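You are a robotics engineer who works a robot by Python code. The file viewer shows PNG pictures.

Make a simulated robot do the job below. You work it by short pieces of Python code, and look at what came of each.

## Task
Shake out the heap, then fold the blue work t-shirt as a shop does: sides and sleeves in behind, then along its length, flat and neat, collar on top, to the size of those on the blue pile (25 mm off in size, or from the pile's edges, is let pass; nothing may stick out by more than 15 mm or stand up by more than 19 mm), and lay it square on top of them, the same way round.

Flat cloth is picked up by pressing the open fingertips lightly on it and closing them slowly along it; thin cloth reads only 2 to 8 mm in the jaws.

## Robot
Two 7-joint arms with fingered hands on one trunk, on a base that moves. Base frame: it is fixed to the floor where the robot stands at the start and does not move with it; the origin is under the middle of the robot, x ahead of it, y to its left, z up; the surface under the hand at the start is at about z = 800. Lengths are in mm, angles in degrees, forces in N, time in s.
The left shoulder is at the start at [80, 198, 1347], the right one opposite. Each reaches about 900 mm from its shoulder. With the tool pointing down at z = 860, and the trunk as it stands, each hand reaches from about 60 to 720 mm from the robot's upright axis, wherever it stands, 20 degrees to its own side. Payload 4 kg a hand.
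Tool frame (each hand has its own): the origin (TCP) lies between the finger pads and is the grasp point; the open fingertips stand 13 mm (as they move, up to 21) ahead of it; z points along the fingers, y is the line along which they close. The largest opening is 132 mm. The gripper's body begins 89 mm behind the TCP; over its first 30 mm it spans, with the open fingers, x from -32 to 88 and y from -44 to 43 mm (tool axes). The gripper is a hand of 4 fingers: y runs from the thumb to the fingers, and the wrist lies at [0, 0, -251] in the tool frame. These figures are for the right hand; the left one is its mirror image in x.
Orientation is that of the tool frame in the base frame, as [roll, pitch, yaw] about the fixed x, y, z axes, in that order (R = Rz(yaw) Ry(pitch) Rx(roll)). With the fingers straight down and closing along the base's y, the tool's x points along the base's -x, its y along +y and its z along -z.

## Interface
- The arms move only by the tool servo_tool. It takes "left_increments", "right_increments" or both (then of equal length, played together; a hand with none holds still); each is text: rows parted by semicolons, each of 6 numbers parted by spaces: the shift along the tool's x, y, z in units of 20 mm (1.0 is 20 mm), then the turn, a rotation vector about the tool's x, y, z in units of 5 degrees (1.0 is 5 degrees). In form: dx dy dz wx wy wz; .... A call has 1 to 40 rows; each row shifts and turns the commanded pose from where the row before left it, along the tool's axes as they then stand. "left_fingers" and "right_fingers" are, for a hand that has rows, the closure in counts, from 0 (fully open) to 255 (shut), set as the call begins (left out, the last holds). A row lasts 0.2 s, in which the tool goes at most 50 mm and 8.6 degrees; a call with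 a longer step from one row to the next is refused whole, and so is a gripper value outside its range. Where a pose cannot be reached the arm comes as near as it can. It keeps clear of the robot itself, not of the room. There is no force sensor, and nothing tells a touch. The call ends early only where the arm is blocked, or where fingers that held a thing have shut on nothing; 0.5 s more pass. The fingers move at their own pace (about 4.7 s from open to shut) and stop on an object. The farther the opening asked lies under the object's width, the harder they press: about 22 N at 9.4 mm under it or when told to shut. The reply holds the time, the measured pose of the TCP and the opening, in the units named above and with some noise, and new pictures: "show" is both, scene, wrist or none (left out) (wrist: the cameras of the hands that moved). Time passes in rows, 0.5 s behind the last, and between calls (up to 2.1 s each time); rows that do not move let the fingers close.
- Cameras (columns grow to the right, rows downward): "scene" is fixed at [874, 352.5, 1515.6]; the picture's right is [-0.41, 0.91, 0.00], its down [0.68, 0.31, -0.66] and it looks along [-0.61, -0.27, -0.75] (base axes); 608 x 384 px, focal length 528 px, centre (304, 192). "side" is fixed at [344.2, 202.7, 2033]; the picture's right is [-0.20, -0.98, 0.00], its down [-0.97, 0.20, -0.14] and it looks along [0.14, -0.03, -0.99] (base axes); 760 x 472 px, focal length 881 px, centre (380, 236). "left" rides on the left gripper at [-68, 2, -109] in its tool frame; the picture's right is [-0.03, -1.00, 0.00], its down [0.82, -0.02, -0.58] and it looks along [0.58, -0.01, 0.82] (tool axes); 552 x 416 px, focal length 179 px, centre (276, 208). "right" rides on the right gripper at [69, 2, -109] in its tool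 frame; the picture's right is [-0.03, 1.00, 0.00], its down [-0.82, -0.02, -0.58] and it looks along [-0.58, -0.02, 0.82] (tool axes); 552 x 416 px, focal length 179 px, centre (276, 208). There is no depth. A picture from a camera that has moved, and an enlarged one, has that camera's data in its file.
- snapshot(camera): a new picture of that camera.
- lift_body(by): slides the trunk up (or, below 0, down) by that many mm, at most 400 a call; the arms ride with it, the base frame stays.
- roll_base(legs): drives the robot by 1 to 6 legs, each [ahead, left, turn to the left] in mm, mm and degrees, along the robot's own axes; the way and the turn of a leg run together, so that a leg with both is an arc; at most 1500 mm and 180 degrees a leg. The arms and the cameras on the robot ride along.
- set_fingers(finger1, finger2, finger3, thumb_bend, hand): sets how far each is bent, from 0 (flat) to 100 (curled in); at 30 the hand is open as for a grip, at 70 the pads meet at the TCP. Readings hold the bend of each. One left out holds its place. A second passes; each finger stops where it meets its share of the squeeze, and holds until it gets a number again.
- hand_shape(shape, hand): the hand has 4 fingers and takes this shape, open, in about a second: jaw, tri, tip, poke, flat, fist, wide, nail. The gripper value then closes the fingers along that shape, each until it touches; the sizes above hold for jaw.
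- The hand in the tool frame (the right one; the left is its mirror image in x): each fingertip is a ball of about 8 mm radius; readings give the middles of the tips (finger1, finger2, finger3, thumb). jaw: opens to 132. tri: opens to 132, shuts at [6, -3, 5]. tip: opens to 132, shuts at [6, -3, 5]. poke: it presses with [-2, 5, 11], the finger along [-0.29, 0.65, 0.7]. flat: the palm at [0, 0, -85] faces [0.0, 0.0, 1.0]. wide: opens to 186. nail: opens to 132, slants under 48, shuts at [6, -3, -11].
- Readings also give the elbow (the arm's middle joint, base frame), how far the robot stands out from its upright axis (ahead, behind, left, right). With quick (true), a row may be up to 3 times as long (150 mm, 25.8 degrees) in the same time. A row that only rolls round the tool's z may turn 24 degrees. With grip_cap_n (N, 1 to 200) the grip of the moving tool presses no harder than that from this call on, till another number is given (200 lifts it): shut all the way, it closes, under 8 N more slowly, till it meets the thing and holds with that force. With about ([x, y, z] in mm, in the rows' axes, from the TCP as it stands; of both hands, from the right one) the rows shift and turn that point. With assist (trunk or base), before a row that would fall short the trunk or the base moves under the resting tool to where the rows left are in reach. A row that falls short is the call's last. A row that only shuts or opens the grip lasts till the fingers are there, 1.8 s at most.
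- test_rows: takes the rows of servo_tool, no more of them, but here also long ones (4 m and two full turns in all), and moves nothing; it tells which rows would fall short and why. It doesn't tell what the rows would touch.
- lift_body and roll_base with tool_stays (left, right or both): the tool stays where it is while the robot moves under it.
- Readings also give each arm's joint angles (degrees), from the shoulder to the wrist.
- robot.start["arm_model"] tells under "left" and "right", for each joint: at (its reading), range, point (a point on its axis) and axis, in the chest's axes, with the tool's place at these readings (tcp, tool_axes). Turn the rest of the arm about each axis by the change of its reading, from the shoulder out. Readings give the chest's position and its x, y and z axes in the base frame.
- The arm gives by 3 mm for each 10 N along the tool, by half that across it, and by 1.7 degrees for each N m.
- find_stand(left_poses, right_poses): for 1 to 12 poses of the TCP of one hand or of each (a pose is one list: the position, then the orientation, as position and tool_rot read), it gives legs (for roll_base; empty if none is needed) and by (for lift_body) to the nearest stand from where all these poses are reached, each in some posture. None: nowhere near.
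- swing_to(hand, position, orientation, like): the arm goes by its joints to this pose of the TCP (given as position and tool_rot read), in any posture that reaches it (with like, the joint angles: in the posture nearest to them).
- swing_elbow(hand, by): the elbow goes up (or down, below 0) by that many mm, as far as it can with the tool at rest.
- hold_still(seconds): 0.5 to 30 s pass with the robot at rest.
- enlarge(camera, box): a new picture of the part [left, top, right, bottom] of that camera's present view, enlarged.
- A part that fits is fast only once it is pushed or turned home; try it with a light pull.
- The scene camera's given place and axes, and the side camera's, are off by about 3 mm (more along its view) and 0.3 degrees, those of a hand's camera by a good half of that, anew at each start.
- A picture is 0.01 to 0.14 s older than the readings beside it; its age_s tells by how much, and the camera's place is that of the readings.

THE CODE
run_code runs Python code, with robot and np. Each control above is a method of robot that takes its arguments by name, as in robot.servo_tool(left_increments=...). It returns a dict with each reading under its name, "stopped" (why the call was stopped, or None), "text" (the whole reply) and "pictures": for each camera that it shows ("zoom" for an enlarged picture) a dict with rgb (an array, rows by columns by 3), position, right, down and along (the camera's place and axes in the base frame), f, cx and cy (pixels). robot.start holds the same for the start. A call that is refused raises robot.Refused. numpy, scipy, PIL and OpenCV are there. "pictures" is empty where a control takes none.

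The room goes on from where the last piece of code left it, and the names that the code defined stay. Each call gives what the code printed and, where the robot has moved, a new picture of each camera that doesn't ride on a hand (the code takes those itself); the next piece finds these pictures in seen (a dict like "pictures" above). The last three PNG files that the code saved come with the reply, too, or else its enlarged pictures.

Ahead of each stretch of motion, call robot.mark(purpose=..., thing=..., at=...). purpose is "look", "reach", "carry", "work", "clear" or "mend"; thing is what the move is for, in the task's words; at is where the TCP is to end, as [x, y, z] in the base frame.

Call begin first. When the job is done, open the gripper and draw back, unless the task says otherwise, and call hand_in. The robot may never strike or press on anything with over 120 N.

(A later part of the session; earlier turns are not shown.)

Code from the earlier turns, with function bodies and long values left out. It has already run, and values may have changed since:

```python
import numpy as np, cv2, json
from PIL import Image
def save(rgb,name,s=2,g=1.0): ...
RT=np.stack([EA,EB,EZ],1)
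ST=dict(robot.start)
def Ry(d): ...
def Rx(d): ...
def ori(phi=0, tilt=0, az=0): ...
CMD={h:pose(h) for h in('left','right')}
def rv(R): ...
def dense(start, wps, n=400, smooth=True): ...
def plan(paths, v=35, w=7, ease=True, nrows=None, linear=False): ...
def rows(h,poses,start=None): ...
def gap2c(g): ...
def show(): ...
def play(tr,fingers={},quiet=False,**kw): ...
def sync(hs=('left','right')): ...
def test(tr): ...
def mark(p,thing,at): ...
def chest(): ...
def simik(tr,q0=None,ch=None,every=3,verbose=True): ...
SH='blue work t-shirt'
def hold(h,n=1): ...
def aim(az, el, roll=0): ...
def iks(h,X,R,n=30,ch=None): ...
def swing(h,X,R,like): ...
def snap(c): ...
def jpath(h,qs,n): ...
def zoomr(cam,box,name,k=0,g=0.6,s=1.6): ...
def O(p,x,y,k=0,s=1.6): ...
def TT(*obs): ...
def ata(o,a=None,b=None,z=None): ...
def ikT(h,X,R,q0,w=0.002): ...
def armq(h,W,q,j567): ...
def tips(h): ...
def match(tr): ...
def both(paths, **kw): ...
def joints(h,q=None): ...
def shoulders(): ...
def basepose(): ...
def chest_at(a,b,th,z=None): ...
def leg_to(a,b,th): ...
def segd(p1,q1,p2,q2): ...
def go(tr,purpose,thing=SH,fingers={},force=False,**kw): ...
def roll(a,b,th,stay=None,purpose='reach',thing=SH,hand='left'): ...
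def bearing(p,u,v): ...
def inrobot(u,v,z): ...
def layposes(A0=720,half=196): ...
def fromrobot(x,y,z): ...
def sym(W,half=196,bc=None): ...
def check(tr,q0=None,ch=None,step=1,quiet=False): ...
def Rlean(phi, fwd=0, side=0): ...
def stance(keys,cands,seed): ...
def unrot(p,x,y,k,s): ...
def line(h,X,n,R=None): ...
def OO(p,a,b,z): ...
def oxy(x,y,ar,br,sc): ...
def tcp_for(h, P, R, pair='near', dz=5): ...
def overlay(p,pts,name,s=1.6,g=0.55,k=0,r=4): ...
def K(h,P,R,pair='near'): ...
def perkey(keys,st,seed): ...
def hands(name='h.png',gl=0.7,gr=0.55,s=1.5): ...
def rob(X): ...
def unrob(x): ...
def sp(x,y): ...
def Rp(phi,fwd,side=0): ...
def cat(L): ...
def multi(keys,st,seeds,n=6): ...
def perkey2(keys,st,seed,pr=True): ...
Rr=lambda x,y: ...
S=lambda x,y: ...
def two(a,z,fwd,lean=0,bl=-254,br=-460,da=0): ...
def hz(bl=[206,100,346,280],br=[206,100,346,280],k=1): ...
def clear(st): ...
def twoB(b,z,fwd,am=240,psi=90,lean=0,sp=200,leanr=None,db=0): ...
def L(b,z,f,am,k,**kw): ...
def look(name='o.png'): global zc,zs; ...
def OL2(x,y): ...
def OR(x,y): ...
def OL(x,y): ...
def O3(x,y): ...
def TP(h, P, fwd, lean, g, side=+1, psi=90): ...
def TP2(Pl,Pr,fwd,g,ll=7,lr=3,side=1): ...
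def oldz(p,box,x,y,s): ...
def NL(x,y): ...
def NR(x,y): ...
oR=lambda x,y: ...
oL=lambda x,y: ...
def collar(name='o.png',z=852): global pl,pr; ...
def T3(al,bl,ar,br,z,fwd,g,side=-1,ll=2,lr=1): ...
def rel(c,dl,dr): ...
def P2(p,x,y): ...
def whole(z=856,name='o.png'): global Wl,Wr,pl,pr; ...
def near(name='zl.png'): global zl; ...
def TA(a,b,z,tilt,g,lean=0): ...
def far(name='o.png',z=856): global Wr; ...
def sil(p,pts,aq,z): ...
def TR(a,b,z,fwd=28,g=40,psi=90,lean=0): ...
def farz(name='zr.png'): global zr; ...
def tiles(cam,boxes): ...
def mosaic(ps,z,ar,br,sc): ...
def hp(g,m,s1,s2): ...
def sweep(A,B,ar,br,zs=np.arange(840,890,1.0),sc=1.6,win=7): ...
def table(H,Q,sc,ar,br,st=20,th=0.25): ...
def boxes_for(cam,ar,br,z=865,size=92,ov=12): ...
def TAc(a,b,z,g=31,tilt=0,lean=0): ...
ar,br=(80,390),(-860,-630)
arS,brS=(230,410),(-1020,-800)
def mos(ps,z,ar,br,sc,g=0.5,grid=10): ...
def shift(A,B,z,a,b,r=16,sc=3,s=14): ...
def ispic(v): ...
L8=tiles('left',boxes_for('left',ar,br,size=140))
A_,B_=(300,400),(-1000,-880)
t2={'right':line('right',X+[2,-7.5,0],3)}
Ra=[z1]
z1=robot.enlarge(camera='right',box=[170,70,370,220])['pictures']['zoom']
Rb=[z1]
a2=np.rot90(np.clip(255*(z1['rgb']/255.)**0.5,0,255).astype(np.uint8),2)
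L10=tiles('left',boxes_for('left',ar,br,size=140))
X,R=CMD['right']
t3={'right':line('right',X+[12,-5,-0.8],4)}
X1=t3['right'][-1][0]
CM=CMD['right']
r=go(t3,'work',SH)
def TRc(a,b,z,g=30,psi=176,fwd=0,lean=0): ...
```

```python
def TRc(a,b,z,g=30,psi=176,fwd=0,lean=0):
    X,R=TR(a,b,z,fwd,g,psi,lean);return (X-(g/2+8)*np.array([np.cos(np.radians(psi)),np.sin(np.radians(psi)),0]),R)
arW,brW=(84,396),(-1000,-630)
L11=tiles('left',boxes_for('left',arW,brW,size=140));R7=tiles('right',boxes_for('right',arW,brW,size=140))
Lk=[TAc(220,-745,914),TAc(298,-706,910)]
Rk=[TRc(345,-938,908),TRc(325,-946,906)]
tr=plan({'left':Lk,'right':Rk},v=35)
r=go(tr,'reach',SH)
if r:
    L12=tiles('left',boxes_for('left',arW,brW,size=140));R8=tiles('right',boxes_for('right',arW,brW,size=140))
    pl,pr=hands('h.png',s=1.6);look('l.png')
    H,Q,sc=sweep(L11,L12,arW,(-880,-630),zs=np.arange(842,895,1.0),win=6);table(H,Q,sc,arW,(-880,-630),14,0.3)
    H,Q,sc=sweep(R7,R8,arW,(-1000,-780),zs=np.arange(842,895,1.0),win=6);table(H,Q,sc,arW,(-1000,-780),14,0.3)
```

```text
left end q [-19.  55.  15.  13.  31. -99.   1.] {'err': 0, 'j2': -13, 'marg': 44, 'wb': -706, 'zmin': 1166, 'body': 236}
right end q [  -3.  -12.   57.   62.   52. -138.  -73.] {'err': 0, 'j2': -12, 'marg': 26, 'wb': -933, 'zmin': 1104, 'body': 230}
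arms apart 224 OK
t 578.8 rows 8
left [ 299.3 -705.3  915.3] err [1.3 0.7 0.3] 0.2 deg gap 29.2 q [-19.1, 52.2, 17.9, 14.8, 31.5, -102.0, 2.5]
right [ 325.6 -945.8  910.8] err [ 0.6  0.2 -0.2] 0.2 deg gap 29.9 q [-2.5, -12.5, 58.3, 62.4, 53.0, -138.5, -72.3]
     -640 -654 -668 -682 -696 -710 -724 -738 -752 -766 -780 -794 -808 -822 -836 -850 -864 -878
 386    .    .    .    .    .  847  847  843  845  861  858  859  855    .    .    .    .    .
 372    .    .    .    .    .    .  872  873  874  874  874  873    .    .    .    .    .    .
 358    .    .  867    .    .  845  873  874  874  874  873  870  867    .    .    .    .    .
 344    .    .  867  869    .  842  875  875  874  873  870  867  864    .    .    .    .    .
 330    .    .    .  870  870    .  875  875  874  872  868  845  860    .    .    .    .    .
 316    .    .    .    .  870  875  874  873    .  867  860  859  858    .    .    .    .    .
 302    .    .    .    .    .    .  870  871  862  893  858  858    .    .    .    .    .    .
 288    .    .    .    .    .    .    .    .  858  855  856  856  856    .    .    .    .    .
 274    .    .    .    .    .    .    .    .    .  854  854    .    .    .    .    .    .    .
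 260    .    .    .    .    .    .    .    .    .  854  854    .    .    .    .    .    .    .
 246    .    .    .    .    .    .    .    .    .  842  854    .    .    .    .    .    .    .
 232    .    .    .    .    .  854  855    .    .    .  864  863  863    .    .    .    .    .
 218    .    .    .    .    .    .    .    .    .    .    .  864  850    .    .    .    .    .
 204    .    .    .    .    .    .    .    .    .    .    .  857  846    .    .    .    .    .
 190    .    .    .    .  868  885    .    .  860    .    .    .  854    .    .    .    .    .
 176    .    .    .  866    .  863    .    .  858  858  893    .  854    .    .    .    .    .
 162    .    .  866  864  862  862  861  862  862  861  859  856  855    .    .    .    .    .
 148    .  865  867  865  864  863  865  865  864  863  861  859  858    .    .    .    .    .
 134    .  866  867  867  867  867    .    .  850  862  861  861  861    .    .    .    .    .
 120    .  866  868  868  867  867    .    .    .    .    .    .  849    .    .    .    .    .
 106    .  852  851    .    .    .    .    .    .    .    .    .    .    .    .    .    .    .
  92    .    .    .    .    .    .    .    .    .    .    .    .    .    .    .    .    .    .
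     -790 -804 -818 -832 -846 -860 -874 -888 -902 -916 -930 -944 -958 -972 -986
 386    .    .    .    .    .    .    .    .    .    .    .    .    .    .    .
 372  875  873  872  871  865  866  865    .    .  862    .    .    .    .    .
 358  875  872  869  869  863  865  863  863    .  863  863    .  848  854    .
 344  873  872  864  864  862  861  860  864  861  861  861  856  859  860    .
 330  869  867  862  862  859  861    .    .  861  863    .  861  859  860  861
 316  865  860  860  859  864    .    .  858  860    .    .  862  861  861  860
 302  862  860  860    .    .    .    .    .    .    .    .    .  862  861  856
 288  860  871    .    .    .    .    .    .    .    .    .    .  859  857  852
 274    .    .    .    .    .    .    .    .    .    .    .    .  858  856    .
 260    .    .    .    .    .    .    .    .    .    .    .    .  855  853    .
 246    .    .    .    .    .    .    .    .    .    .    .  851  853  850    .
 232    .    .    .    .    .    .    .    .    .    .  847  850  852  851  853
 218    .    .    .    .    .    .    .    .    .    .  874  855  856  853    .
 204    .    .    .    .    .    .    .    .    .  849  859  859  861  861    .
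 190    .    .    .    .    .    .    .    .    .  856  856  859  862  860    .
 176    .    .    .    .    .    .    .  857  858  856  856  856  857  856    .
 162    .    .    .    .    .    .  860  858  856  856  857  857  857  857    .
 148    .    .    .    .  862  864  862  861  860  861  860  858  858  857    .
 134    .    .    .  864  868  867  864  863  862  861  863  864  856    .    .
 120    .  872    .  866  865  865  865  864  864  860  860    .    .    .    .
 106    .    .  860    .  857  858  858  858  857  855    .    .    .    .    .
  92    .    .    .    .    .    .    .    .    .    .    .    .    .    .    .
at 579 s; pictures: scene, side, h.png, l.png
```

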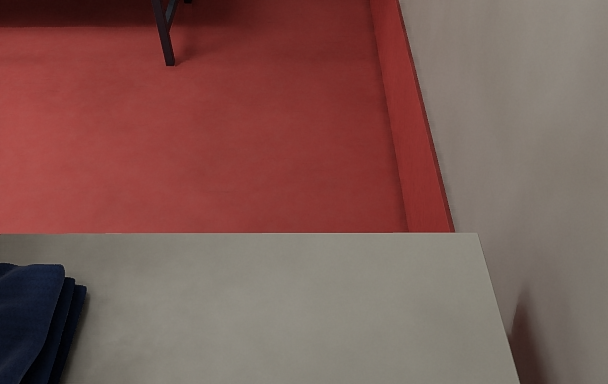

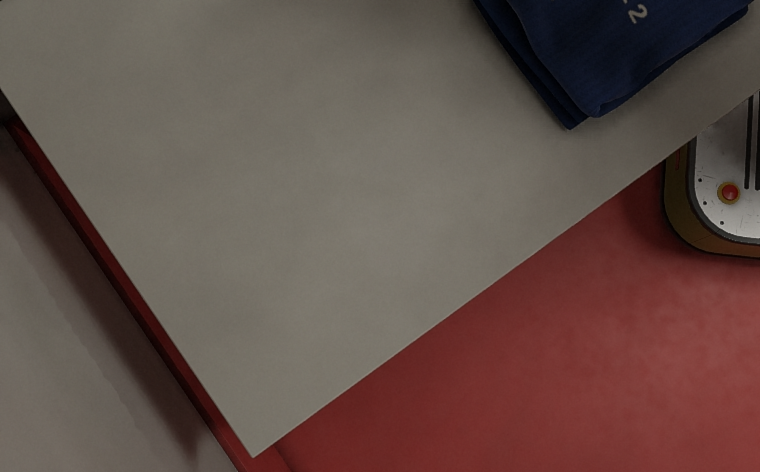

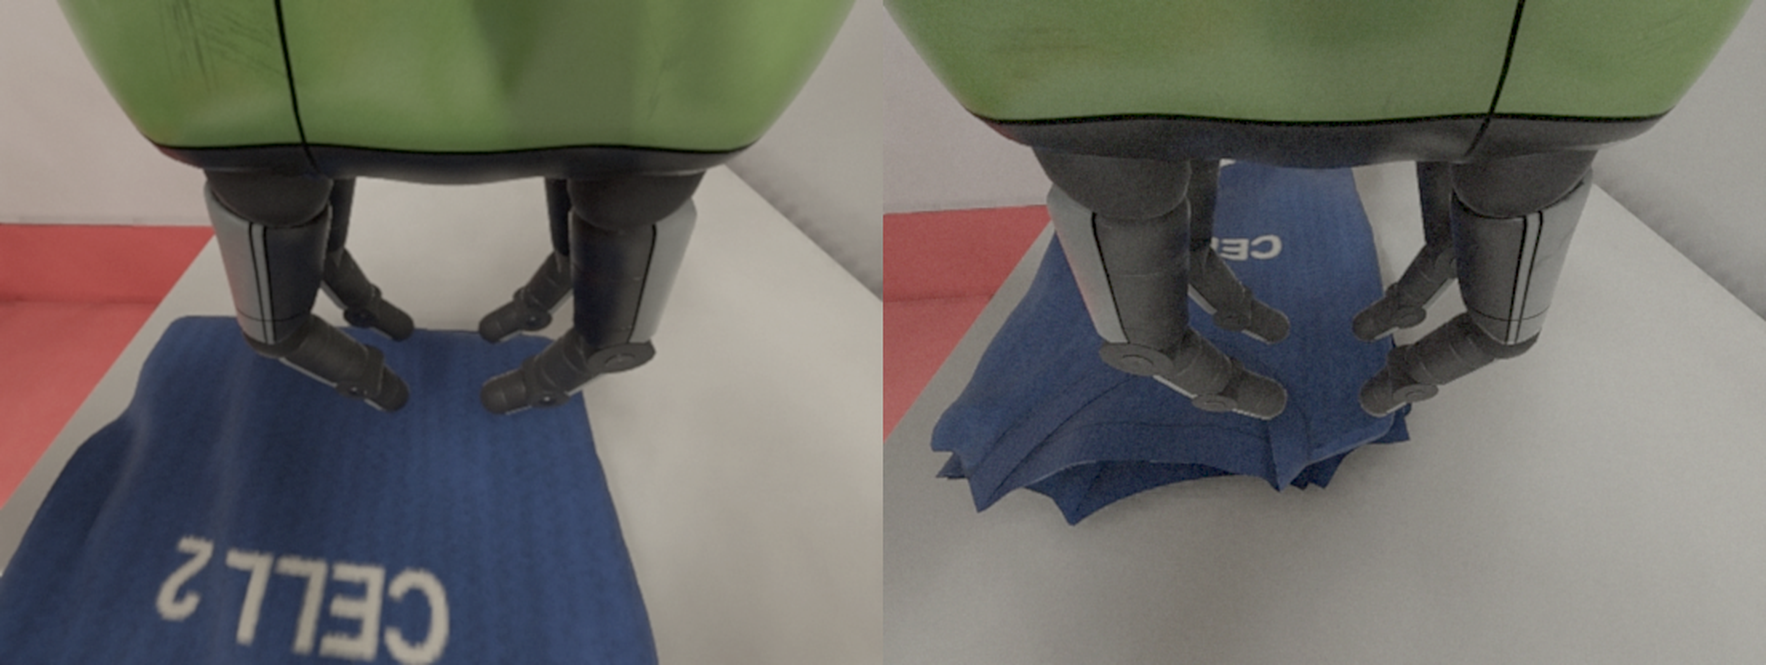

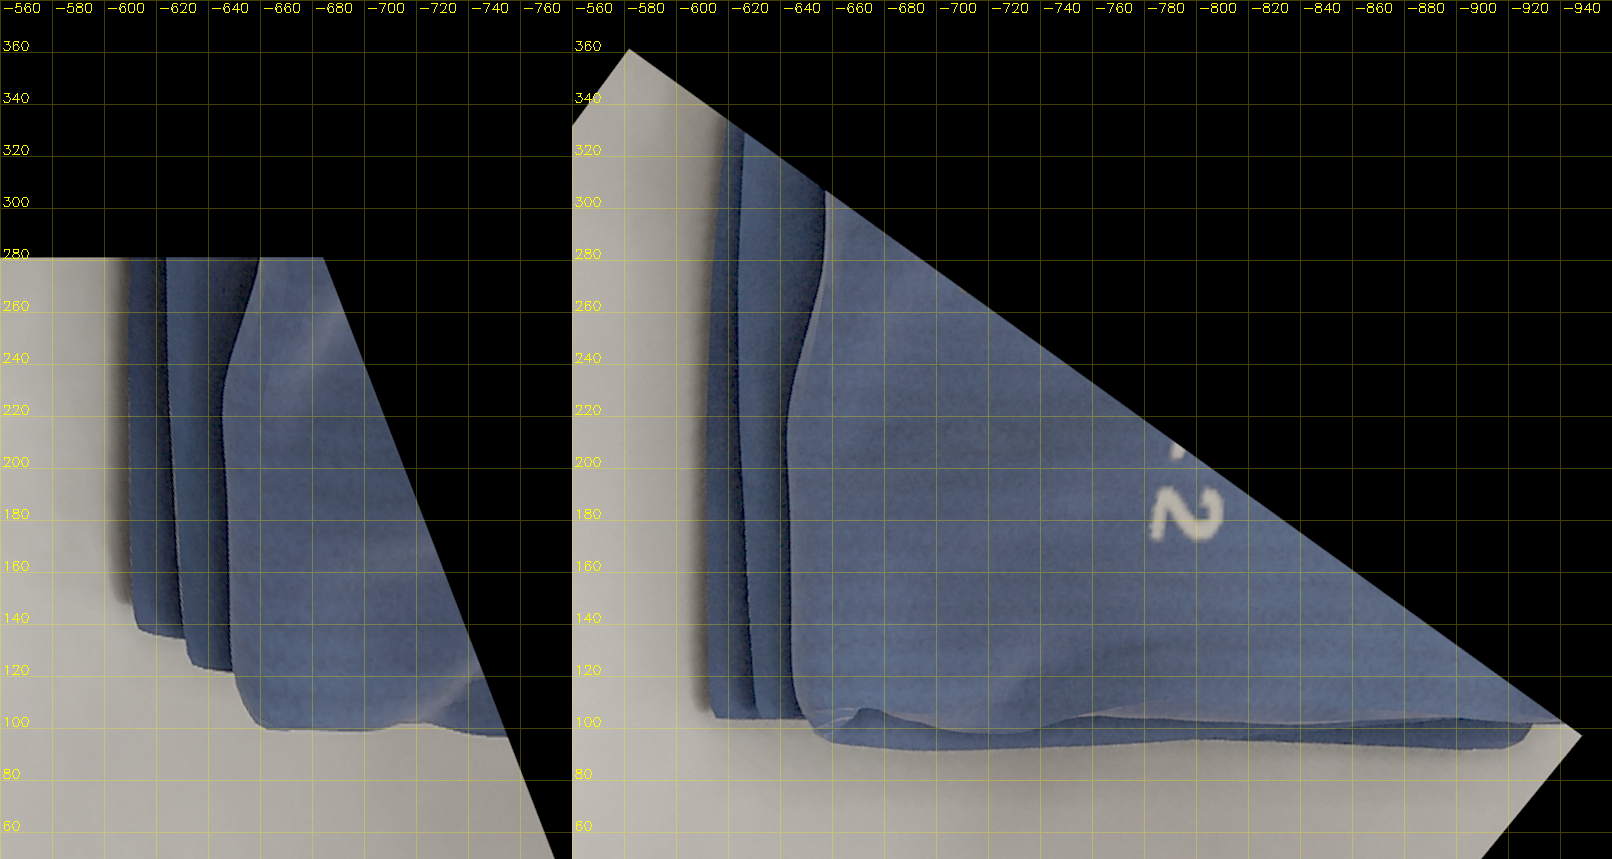

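```python
Lk=[TAc(326,-745,895),TAc(334,-760,857)]
Rk=[TRc(330,-942,885),TRc(334,-938,856)]
trA=plan({'left':Lk,'right':Rk},v=16);print(check(trA),len(trA['left']))
C0=dict(CMD);CMD['left']=trA['left'][-1];CMD['right']=trA['right'][-1]
trB=plan({'left':[TAc(333,-752,862),TAc(322,-700,862),TAc(318,-690,856)],'right':[CMD['right']]*3},v=8);print(check(trB),len(trB['left']))
CMD.update(C0)
```

```text
left end q [-25.  68. -12.  19.  26. -87.   2.] {'err': 8, 'j2': 54, 'marg': 63, 'wb': -710, 'zmin': 1116, 'body': 314}
right end q [  -3.   -7.   47.   61.   45. -127.  -80.] {'err': 0, 'j2': -12, 'marg': 26, 'wb': -938, 'zmin': 1087, 'body': 230}
arms apart 166 NOT OK
False 8
Traceback (most recent call last):
  File "code265", line 6, in <module>
    trB=plan({'left':[TAc(333,-752,862),TAc(322,-700,862),TAc(318,-690,856)],'right':[CMD['right']]*3},v=8);print(check(trB),len(trB['left']))
                                                                                                                  ~~~~~^^^^^
  File "code75", line 7, in check
    check_old(tr,q0,ch,step,True);W=check.W;ok=check.d>140
    ~~~~~~~~~^^^^^^^^^^^^^^^^^^^^
  File "code59", line 12, in check
    q[h],e,ea=ik(h,cR.T@(T2B(x)-cp),cR.T@RT@r,q[h]);W[h]['err']=max(W[h]['err'],e,ea)
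                         ~~~^^^
  File "code3", line 5, in T2B
    def T2B(t): return C0+np.asarray(t,float)@RT.T
                       ~~^~~~~~~~~~~~~~~~~~~~~~~~~
TypeError: unsupported operand type(s) for +: 'dict' and 'float'
at 579 s; pictures: none, as the robot has not moved
```

```python
saved=C0;CMD.update(saved)
import linecache,re
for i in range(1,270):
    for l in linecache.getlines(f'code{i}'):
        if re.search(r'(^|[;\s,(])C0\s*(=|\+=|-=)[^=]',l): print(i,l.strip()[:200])
print([k for k in ST if 'pos' in k])
print(np.array(ST['left_position'])-np.array([299.3,-705.3,915.3])@RT.T, np.array(ST['right_position'])-np.array([325.6,-945.8,910.8])@RT.T)
```

```text
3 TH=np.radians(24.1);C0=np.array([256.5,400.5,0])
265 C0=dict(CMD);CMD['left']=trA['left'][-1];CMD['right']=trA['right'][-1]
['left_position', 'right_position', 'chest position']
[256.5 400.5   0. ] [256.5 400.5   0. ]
at 579 s; pictures: none, as the robot has not moved
```

```python
C0=np.array([256.5,400.5,0]);show()
print(ST['chest position'])
print(robot.test_rows(left_increments='; '.join(rows('left',trA['left'])))['text'][:600])
```

```text
left [ 299.3 -705.3  915.3] err [1.3 0.7 0.3] 0.2 deg gap 29.2 q [-19.1, 52.2, 17.9, 14.8, 31.5, -102.0, 2.5]
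right [ 325.6 -945.8  910.8] err [ 0.6  0.2 -0.2] 0.2 deg gap 29.9 q [-2.5, -12.5, 58.3, 62.4, 53.0, -138.5, -72.3]
[621.0, -741.0, 1358.3]
left hand would fall short: row 5, 6, 7 (row 5: the arm is stretched; short by 7.0 mm and 0.0 degrees; the last pose is in reach with the trunk moved by -50.0 mm; with assist the robot looks for a place from which the rows are in reach)
left fingertips at the last pose, as now bent (base frame): [[900.0, -163.0, 857.0], [886.0, -130.0, 857.0], [843.0, -149.0, 856.0], [859.0, -183.0, 856.0]]
at 579 s; pictures: scene, side
```

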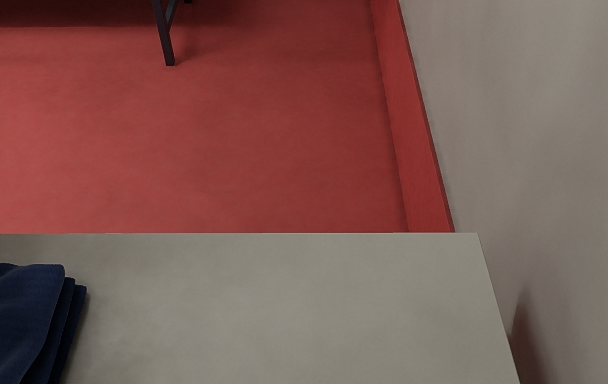

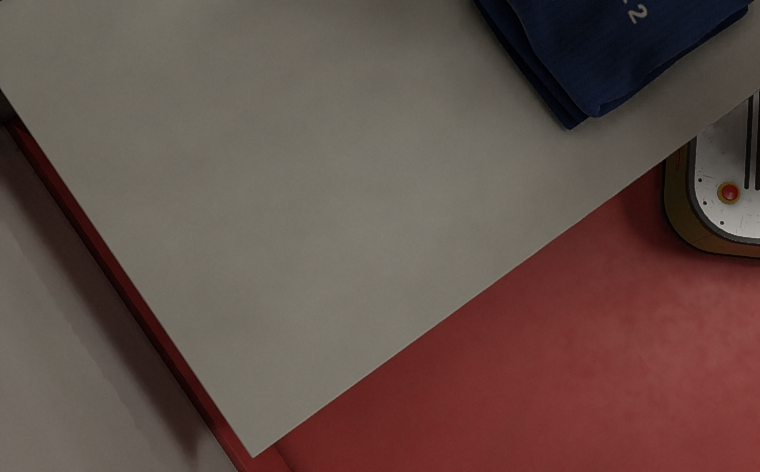

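```python
cp,cR=chest();ch2=(cp+[0,0,-60],cR)
full={'left':[],'right':[]}
keep=dict(CMD)
trA=plan({'left':[TAc(326,-752,895),TAc(334,-768,857)],'right':[TRc(330,-942,885),TRc(334,-938,856)]},v=16)
CMD['left']=trA['left'][-1];CMD['right']=trA['right'][-1]
trB=plan({'left':[TAc(333,-760,862),TAc(322,-700,862),TAc(318,-690,856)]},v=8)
CMD.update(keep)
full={'left':[CMD['left']]*3+trA['left']+trB['left'],'right':[CMD['right']]*3+trA['right']}
for dz in(-50,-70,-100):
    print(dz);check(full,ch=(cp+[0,0,dz],cR))
```

```text
-50
left end q [-18.  73. -12.  19.  28. -93.  -2.] {'err': 8, 'j2': 49, 'marg': 54, 'wb': -694, 'zmin': 1113, 'body': 304}
right end q [  -3.   -9.   57.   59.   51. -137.  -74.] {'err': 0, 'j2': -15, 'marg': 16, 'wb': -938, 'zmin': 1057, 'body': 227}
arms apart 158 NOT OK
-70
left end q [-18.  74. -12.  19.  29. -96.  -1.] {'err': 4, 'j2': 49, 'marg': 51, 'wb': -692, 'zmin': 1113, 'body': 303}
right end q [  -3.  -11.   62.   57.   54. -140.  -71.] {'err': 0, 'j2': -16, 'marg': 14, 'wb': -938, 'zmin': 1047, 'body': 225}
arms apart 158 NOT OK
-100
left end q [ -18.   73.   -5.   16.   31. -101.    1.] {'err': 0, 'j2': 49, 'marg': 47, 'wb': -690, 'zmin': 1112, 'body': 301}
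right end q [  -3.  -12.   70.   53.   57. -145.  -68.] {'err': 0, 'j2': -17, 'marg': 10, 'wb': -938, 'zmin': 1036, 'body': 224}
arms apart 158 OK
at 579 s; pictures: none, as the robot has not moved
```

```python
t1=plan({'left':[TAc(289,-699,878),TAc(286,-694,856)]},v=16)
t1['left']+= [t1['left'][-1]]*3
r=go(t1,'work',SH)
if r:
    pl,pr=hands('h.png',s=1.6);look('l.png')
    for Lend in [(130,-660,912),(110,-700,915),(90,-650,925),(60,-700,930)]:
        print(Lend);tr=plan({'left':[TAc(270,-692,895),TAc(*Lend),TAc(*Lend),TAc(*Lend)],'right':[TRc(328,-930,906),TRc(340,-790,902),TRc(340,-770,856),TRc(325,-692,856)]},v=35);check(tr)
```

```text
left end q [-17.  68. -12.  19.  26. -88.  -5.] {'err': 1, 'j2': 53, 'marg': 63, 'wb': -694, 'zmin': 1113, 'body': 314}
arms apart 227 OK
left hand would fall short: row 6 (row 6: the arm is stretched; short by 4.0 mm and 0.0 degrees; the last pose is in reach with the trunk moved by -50.0 mm; with assist the robot looks for a place from which the rows are in reach)
NOT RUN
at 579 s; pictures: scene, side
```

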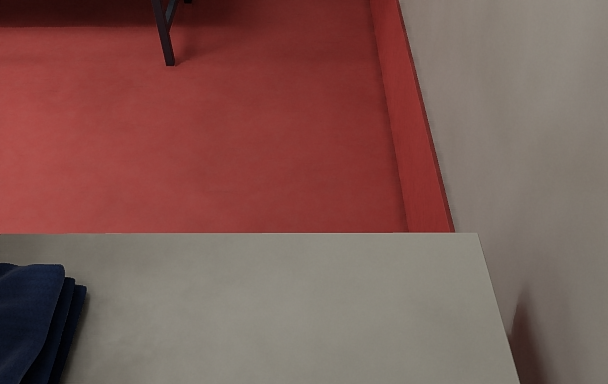

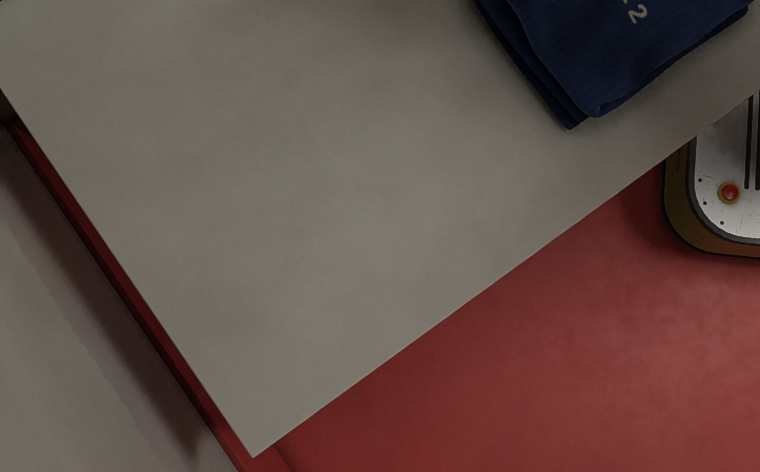

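```python
t1=plan({'left':[TAc(278,-698,884),TAc(272,-694,856)]},v=16)
t1['left']+= [t1['left'][-1]]*3
r=go(t1,'work',SH)
if r:
    pl,pr=hands('h.png',s=1.6);look('l.png')
    for Lend in [(130,-660,912),(110,-700,915),(90,-650,925),(60,-700,930)]:
        print(Lend);tr=plan({'left':[TAc(262,-692,895),TAc(*Lend),TAc(Lend[0],Lend[1],Lend[2]+1),TAc(*Lend)],'right':[TRc(328,-930,906),TRc(340,-790,902),TRc(340,-770,856),TRc(325,-692,856)]},v=35);check(tr)
```

```text
left end q [-17.  51.  12.  17.  29. -95.  -3.] {'err': 0, 'j2': 47, 'marg': 62, 'wb': -694, 'zmin': 1112, 'body': 310}
arms apart 228 OK
t 580.8 rows 9
left [ 273.1 -693.   862. ] err [1.1 1.  1. ] 0.1 deg gap 32.4 q [-16.8, 49.6, 13.4, 16.6, 28.5, -95.0, -2.9]
right [ 325.2 -945.6  911.3] err [0.2 0.4 0.3] 0.2 deg gap 29.9 q [-2.5, -12.4, 58.3, 62.3, 53.0, -138.5, -72.3]
(130, -660, 912)
left end q [  -5.    7.   58.   33.   43. -123.   -1.] {'err': 0, 'j2': 7, 'marg': 41, 'wb': -660, 'zmin': 1122, 'body': 258}
right end q [-17.  68. -12.  19.  25. -86. -85.] {'err': 19, 'j2': -11, 'marg': 26, 'wb': -708, 'zmin': 1103, 'body': 231}
arms apart 191 NOT OK
(110, -700, 915)
left end q [  -6.   -6.   68.   40.   45. -127.    3.] {'err': 0, 'j2': -6, 'marg': 37, 'wb': -692, 'zmin': 1122, 'body': 237}
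right end q [-17.  68. -12.  19.  25. -86. -85.] {'err': 19, 'j2': -11, 'marg': 26, 'wb': -708, 'zmin': 1103, 'body': 231}
arms apart 193 NOT OK
(90, -650, 925)
left end q [  -0.    1.   65.   37.   46. -128.   -2.] {'err': 0, 'j2': 1, 'marg': 36, 'wb': -650, 'zmin': 1122, 'body': 247}
right end q [-17.  68. -12.  19.  25. -86. -85.] {'err': 19, 'j2': -11, 'marg': 26, 'wb': -708, 'zmin': 1103, 'body': 231}
arms apart 232 NOT OK
(60, -700, 930)
left end q [  -2.  -17.   76.   46.   49. -133.    2.] {'err': 0, 'j2': -17, 'marg': 31, 'wb': -692, 'zmin': 1123, 'body': 221}
right end q [-17.  68. -12.  19.  25. -86. -85.] {'err': 19, 'j2': -11, 'marg': 26, 'wb': -708, 'zmin': 1103, 'body': 231}
arms apart 232 NOT OK
at 581 s; pictures: scene, side, h.png, l.png
```

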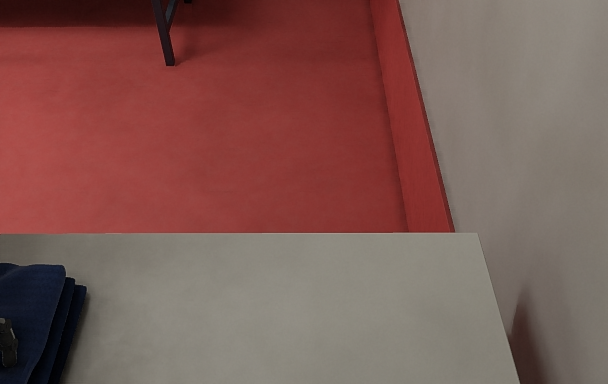

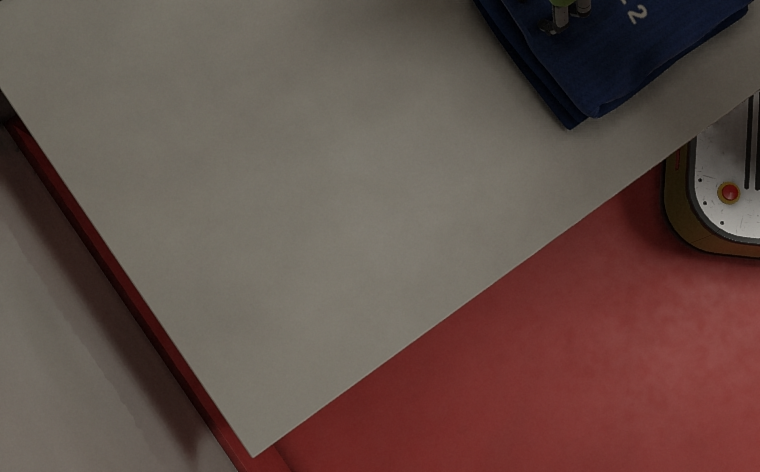

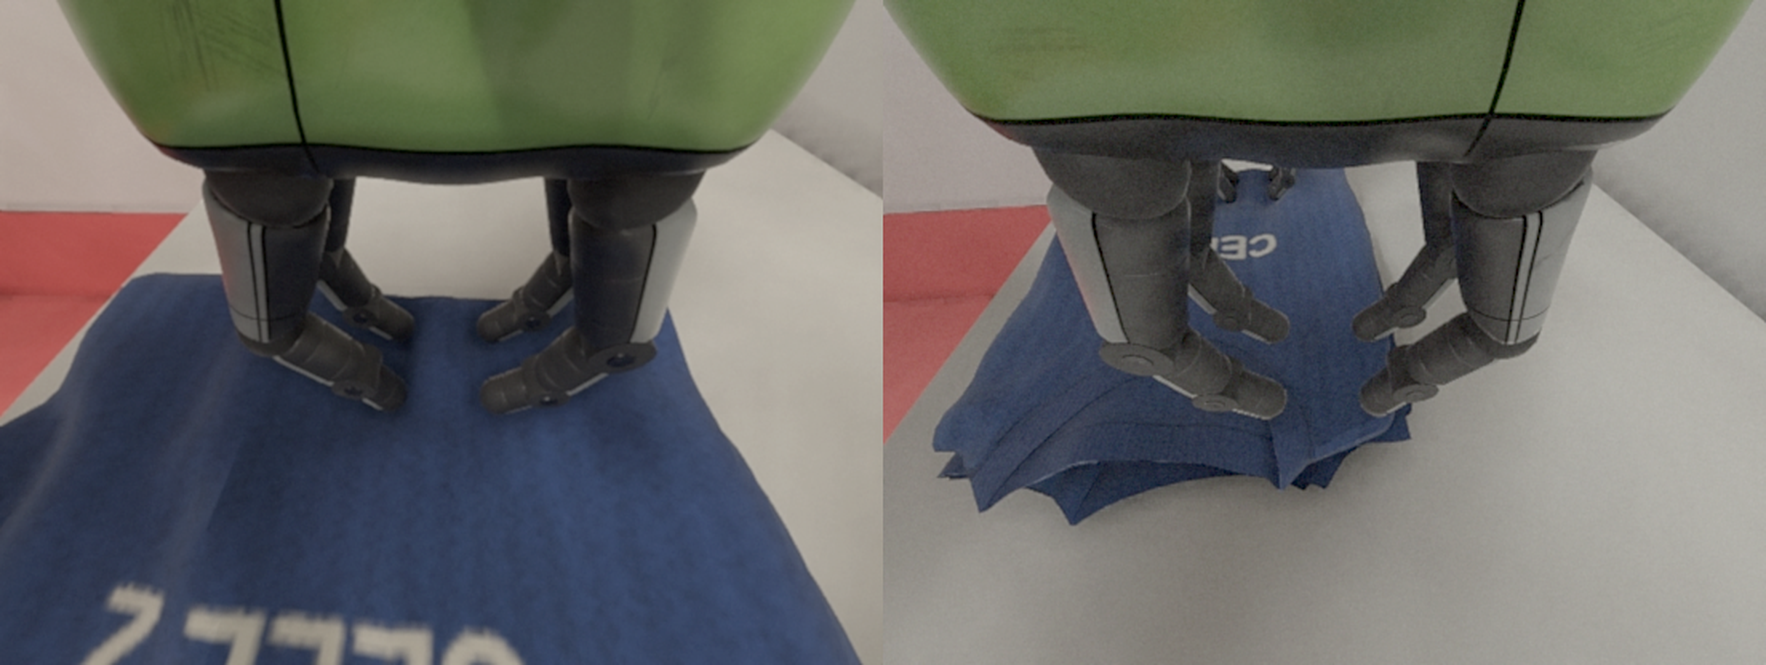

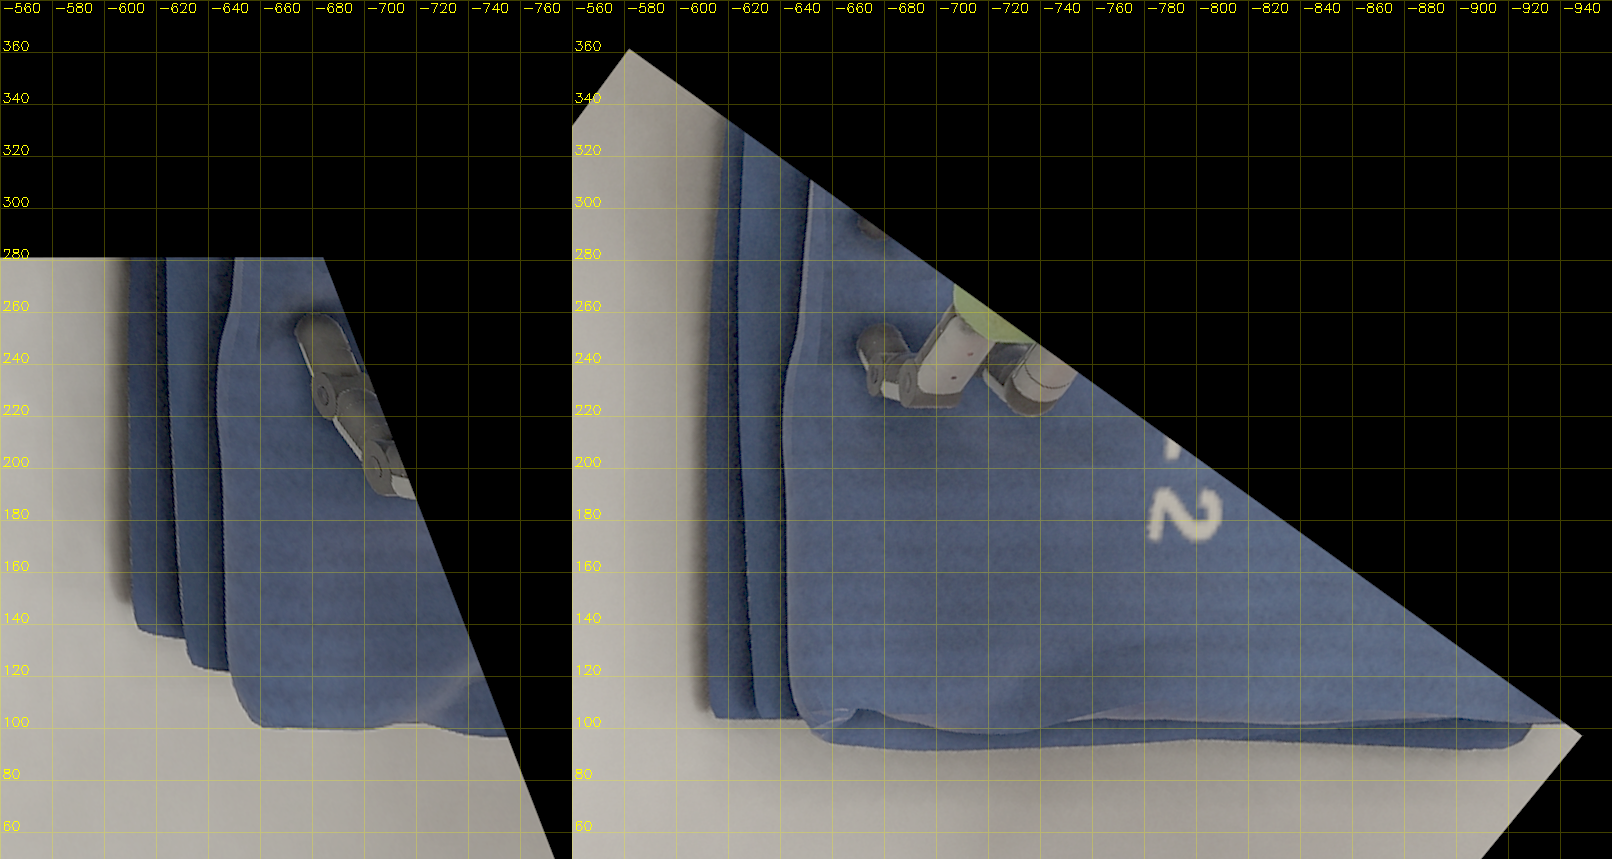

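```python
def TRl(a,b,z,lean,psi=178):
    R=Rx(lean)@TRc(0,0,0,30,psi)[1]
    return (np.array([a,b,z],float)-R@np.array([18,0,5.]),R)
print(TRl(340,-700,856,22)[0],TRl(340,-700,856,22)[1][:,2])
keep=dict(CMD)
trA=plan({'left':[TAc(268,-694,880),TAc(190,-690,908),TAc(140,-690,912),TAc(139,-690,912)],'right':[TRc(327,-930,906),TRc(336,-850,904),TRc(340,-778,890),TRc(340,-770,857)]},v=30);print(check(trA),len(trA['left']))
CMD['left']=trA['left'][-1];CMD['right']=trA['right'][-1];q0=dict(check.q)
for ln in(12,18,24):
    trB=plan({'right':[TRl(340,-784,880,4),TRl(339,-730,885,ln),TRl(338,-712,857,ln),TRl(337,-705,880,ln),TRl(335,-678,878,ln),TRl(334,-674,856,ln)]},v=16);print(ln,check(trB,q0=q0),len(trB['right']))
CMD.update(keep)
```

```text
[ 340.6 -685.2  867.4] [ 0.   0.4 -0.9]
left end q [  -8.    3.   62.   35.   43. -124.    3.] {'err': 0, 'j2': 3, 'marg': 40, 'wb': -690, 'zmin': 1121, 'body': 250}
right end q [ -13.   38.   18.   31.   33. -106.  -82.] {'err': 0, 'j2': -11, 'marg': 26, 'wb': -770, 'zmin': 1103, 'body': 231}
arms apart 215 OK
True 10
right end q [-16.  68. -12.  19.  26. -73. -95.] {'err': 13, 'j2': 31, 'marg': 55, 'wb': -666, 'zmin': 1114, 'body': 295}
arms apart 185 NOT OK
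12 False 14
right end q [-15.  62.  -6.  20.  29. -70. -99.] {'err': 0, 'j2': 30, 'marg': 55, 'wb': -658, 'zmin': 1105, 'body': 292}
arms apart 196 OK
18 True 14
right end q [-14.  44.   9.  31.  33. -75. -99.] {'err': 0, 'j2': 24, 'marg': 55, 'wb': -660, 'zmin': 1097, 'body': 284}
arms apart 196 OK
24 True 14
at 581 s; pictures: none, as the robot has not moved
```

```python
trA['right']+=[trA['right'][-1]]*3;trA['left']+=[trA['left'][-1]]*3
r=go(trA,'work',SH)
if r:
    pl,pr=hands('h.png',s=1.6);look('l.png')
```

```text
left end q [  -8.    3.   62.   35.   43. -124.    3.] {'err': 0, 'j2': 3, 'marg': 40, 'wb': -690, 'zmin': 1121, 'body': 250}
right end q [ -13.   38.   18.   31.   33. -106.  -82.] {'err': 0, 'j2': -11, 'marg': 26, 'wb': -770, 'zmin': 1103, 'body': 231}
arms apart 215 OK
t 584.5 rows 13
left [ 139.2 -689.5  916.6] err [ 0.2  0.5 -0.4] 0.2 deg gap 29.9 q [-8.2, 3.4, 58.0, 39.4, 43.9, -125.3, 4.0]
right [ 339.7 -768.5  864. ] err [-0.3  1.5  2. ] 0.2 deg gap 30.6 q [-12.7, 37.8, 18.3, 31.3, 33.5, -105.5, -81.7]
at 585 s; pictures: scene, side, h.png, l.png
```

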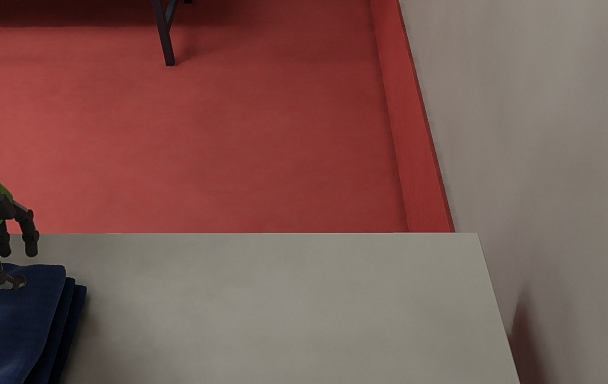

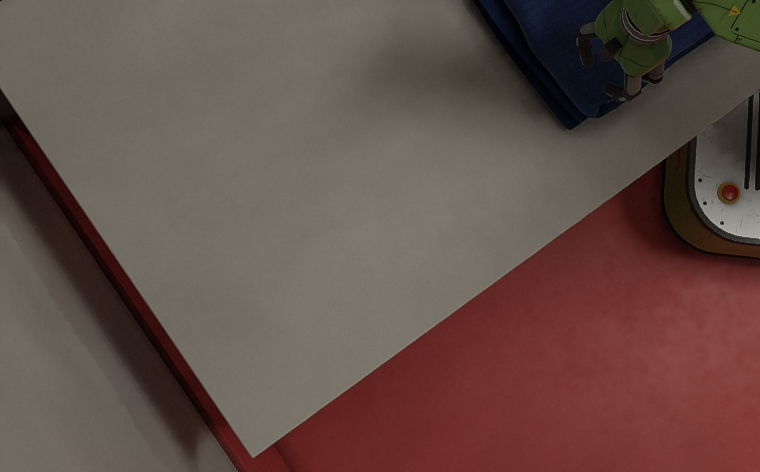

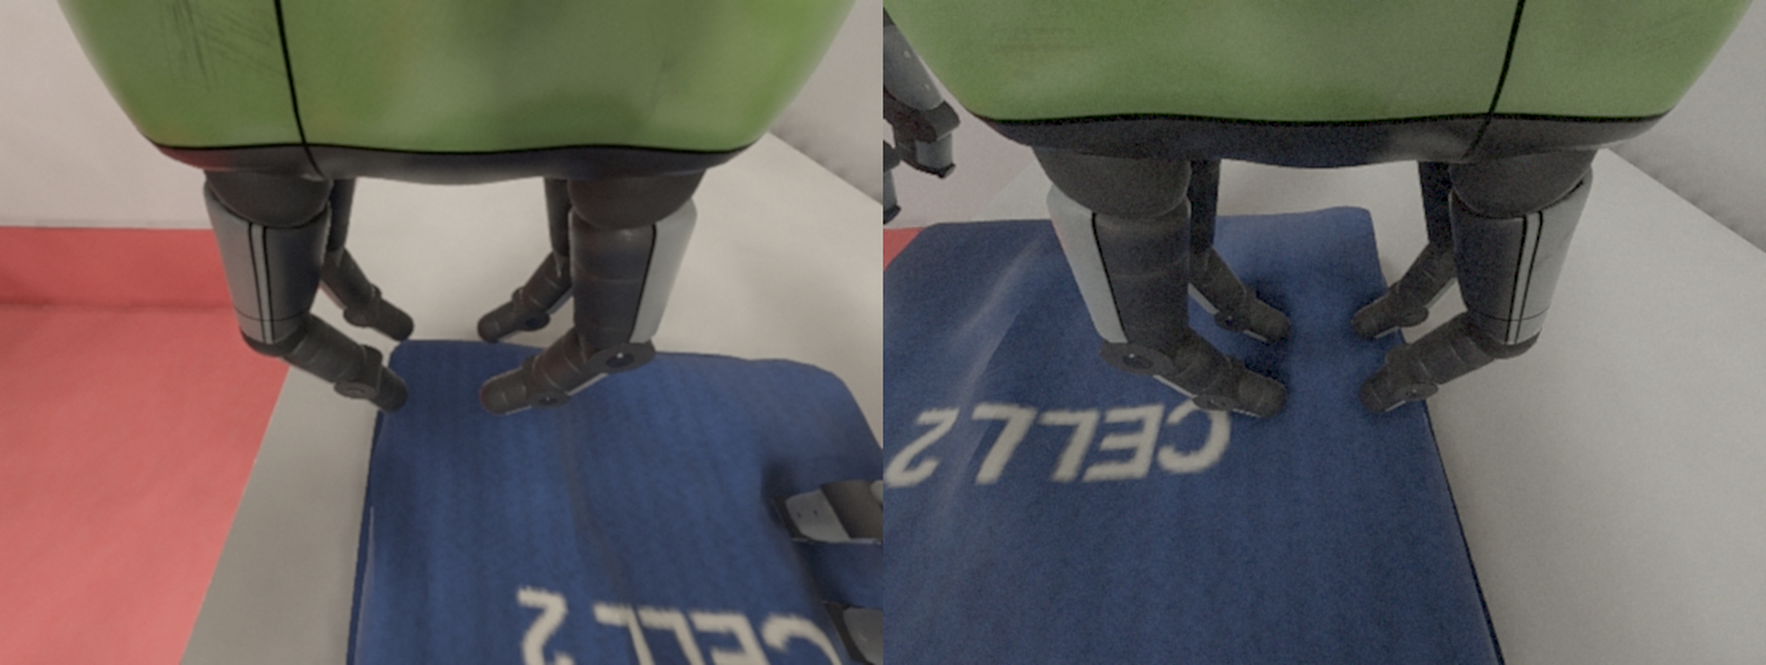

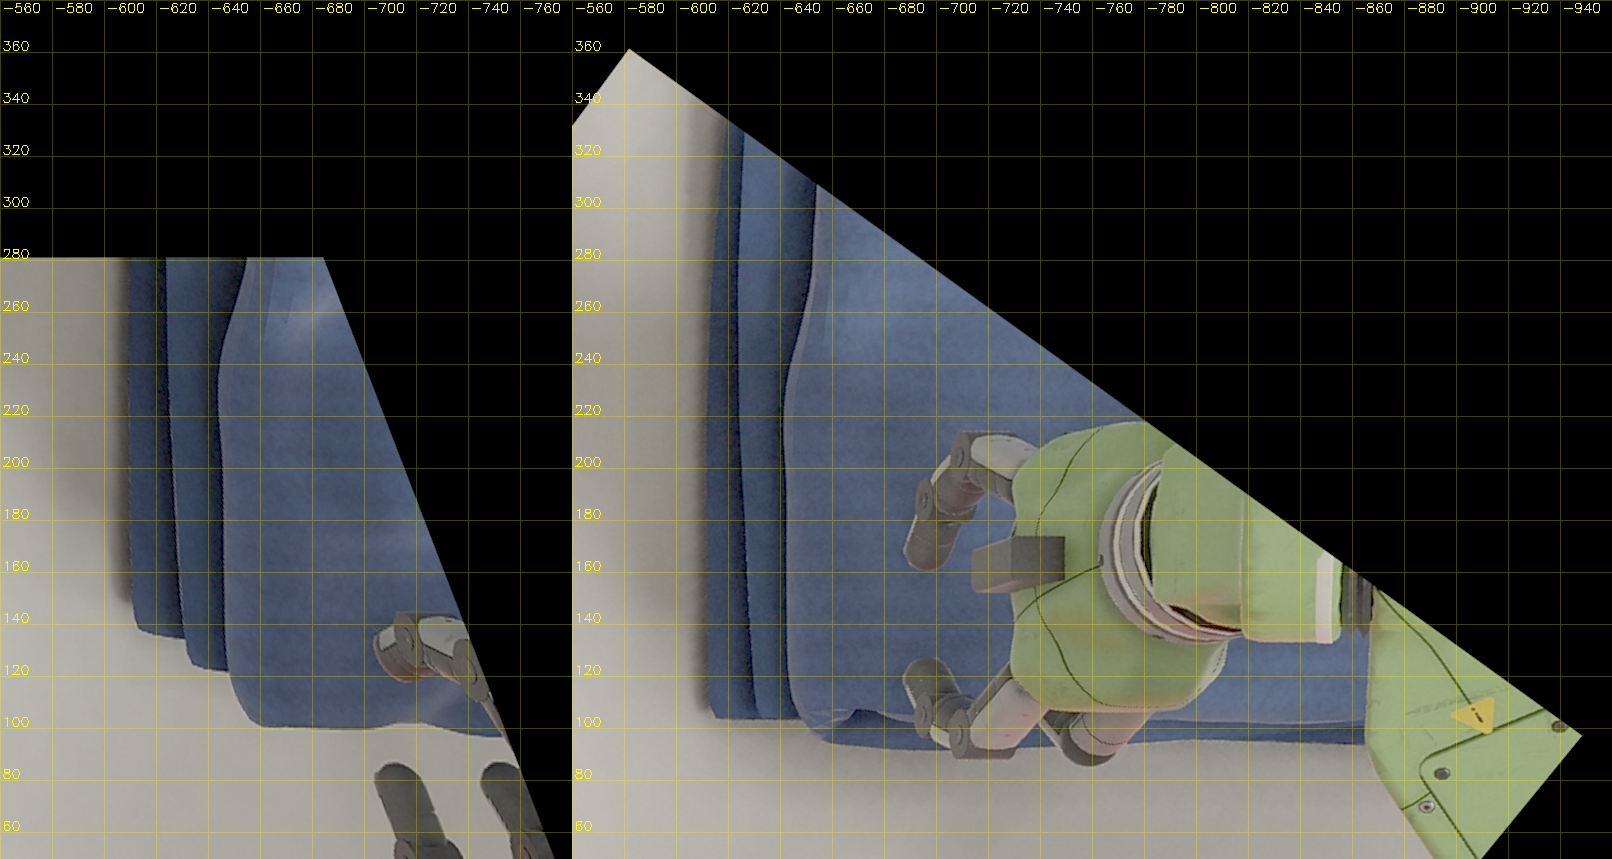

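```python
def seq(h,parts):
    keep=CMD[h];out=[]
    for wp,v,hold in parts:
        p=plan({h:wp},v=v)[h];out+=p+[p[-1]]*hold;CMD[h]=out[-1]
    CMD[h]=keep;return out
trB={'right':seq('right',[([TRl(340,-784,878,4),TRl(339,-735,884,22),TRl(338,-716,872,24),TRl(338,-713,856.5,24)],16,2),
                          ([TRl(337,-708,876,24),TRl(334,-684,877,24),TRl(333,-678,866,24),TRl(333,-675,855.5,24)],14,3)])}
r=go(trB,'work',SH)
if r:
    print(tips('right').round(1));pl,pr=hands('h.png',s=1.6);look('l.png')
```

```text
right end q [-14.  44.   8.  31.  33. -73. -99.] {'err': 0, 'j2': 26, 'marg': 56, 'wb': -661, 'zmin': 1097, 'body': 287}
arms apart 195 OK
t 589.0 rows 21
left [ 139.7 -688.9  916.9] err [ 0.7  1.1 -0.1] 0.2 deg gap 29.9 q [-8.2, 3.6, 58.0, 39.3, 43.9, -125.3, 3.9]
right [ 334.1 -658.9  869.5] err [0.4 1.7 2.1] 0.2 deg gap 30.6 q [-13.7, 43.0, 9.8, 31.3, 33.0, -74.5, -98.9]
[[ 310.9 -672.4  857.2]
 [ 313.2 -639.1  872.6]
 [ 357.7 -641.1  871.7]
 [ 355.6 -675.7  856.9]]
at 589 s; pictures: scene, side, h.png, l.png
```

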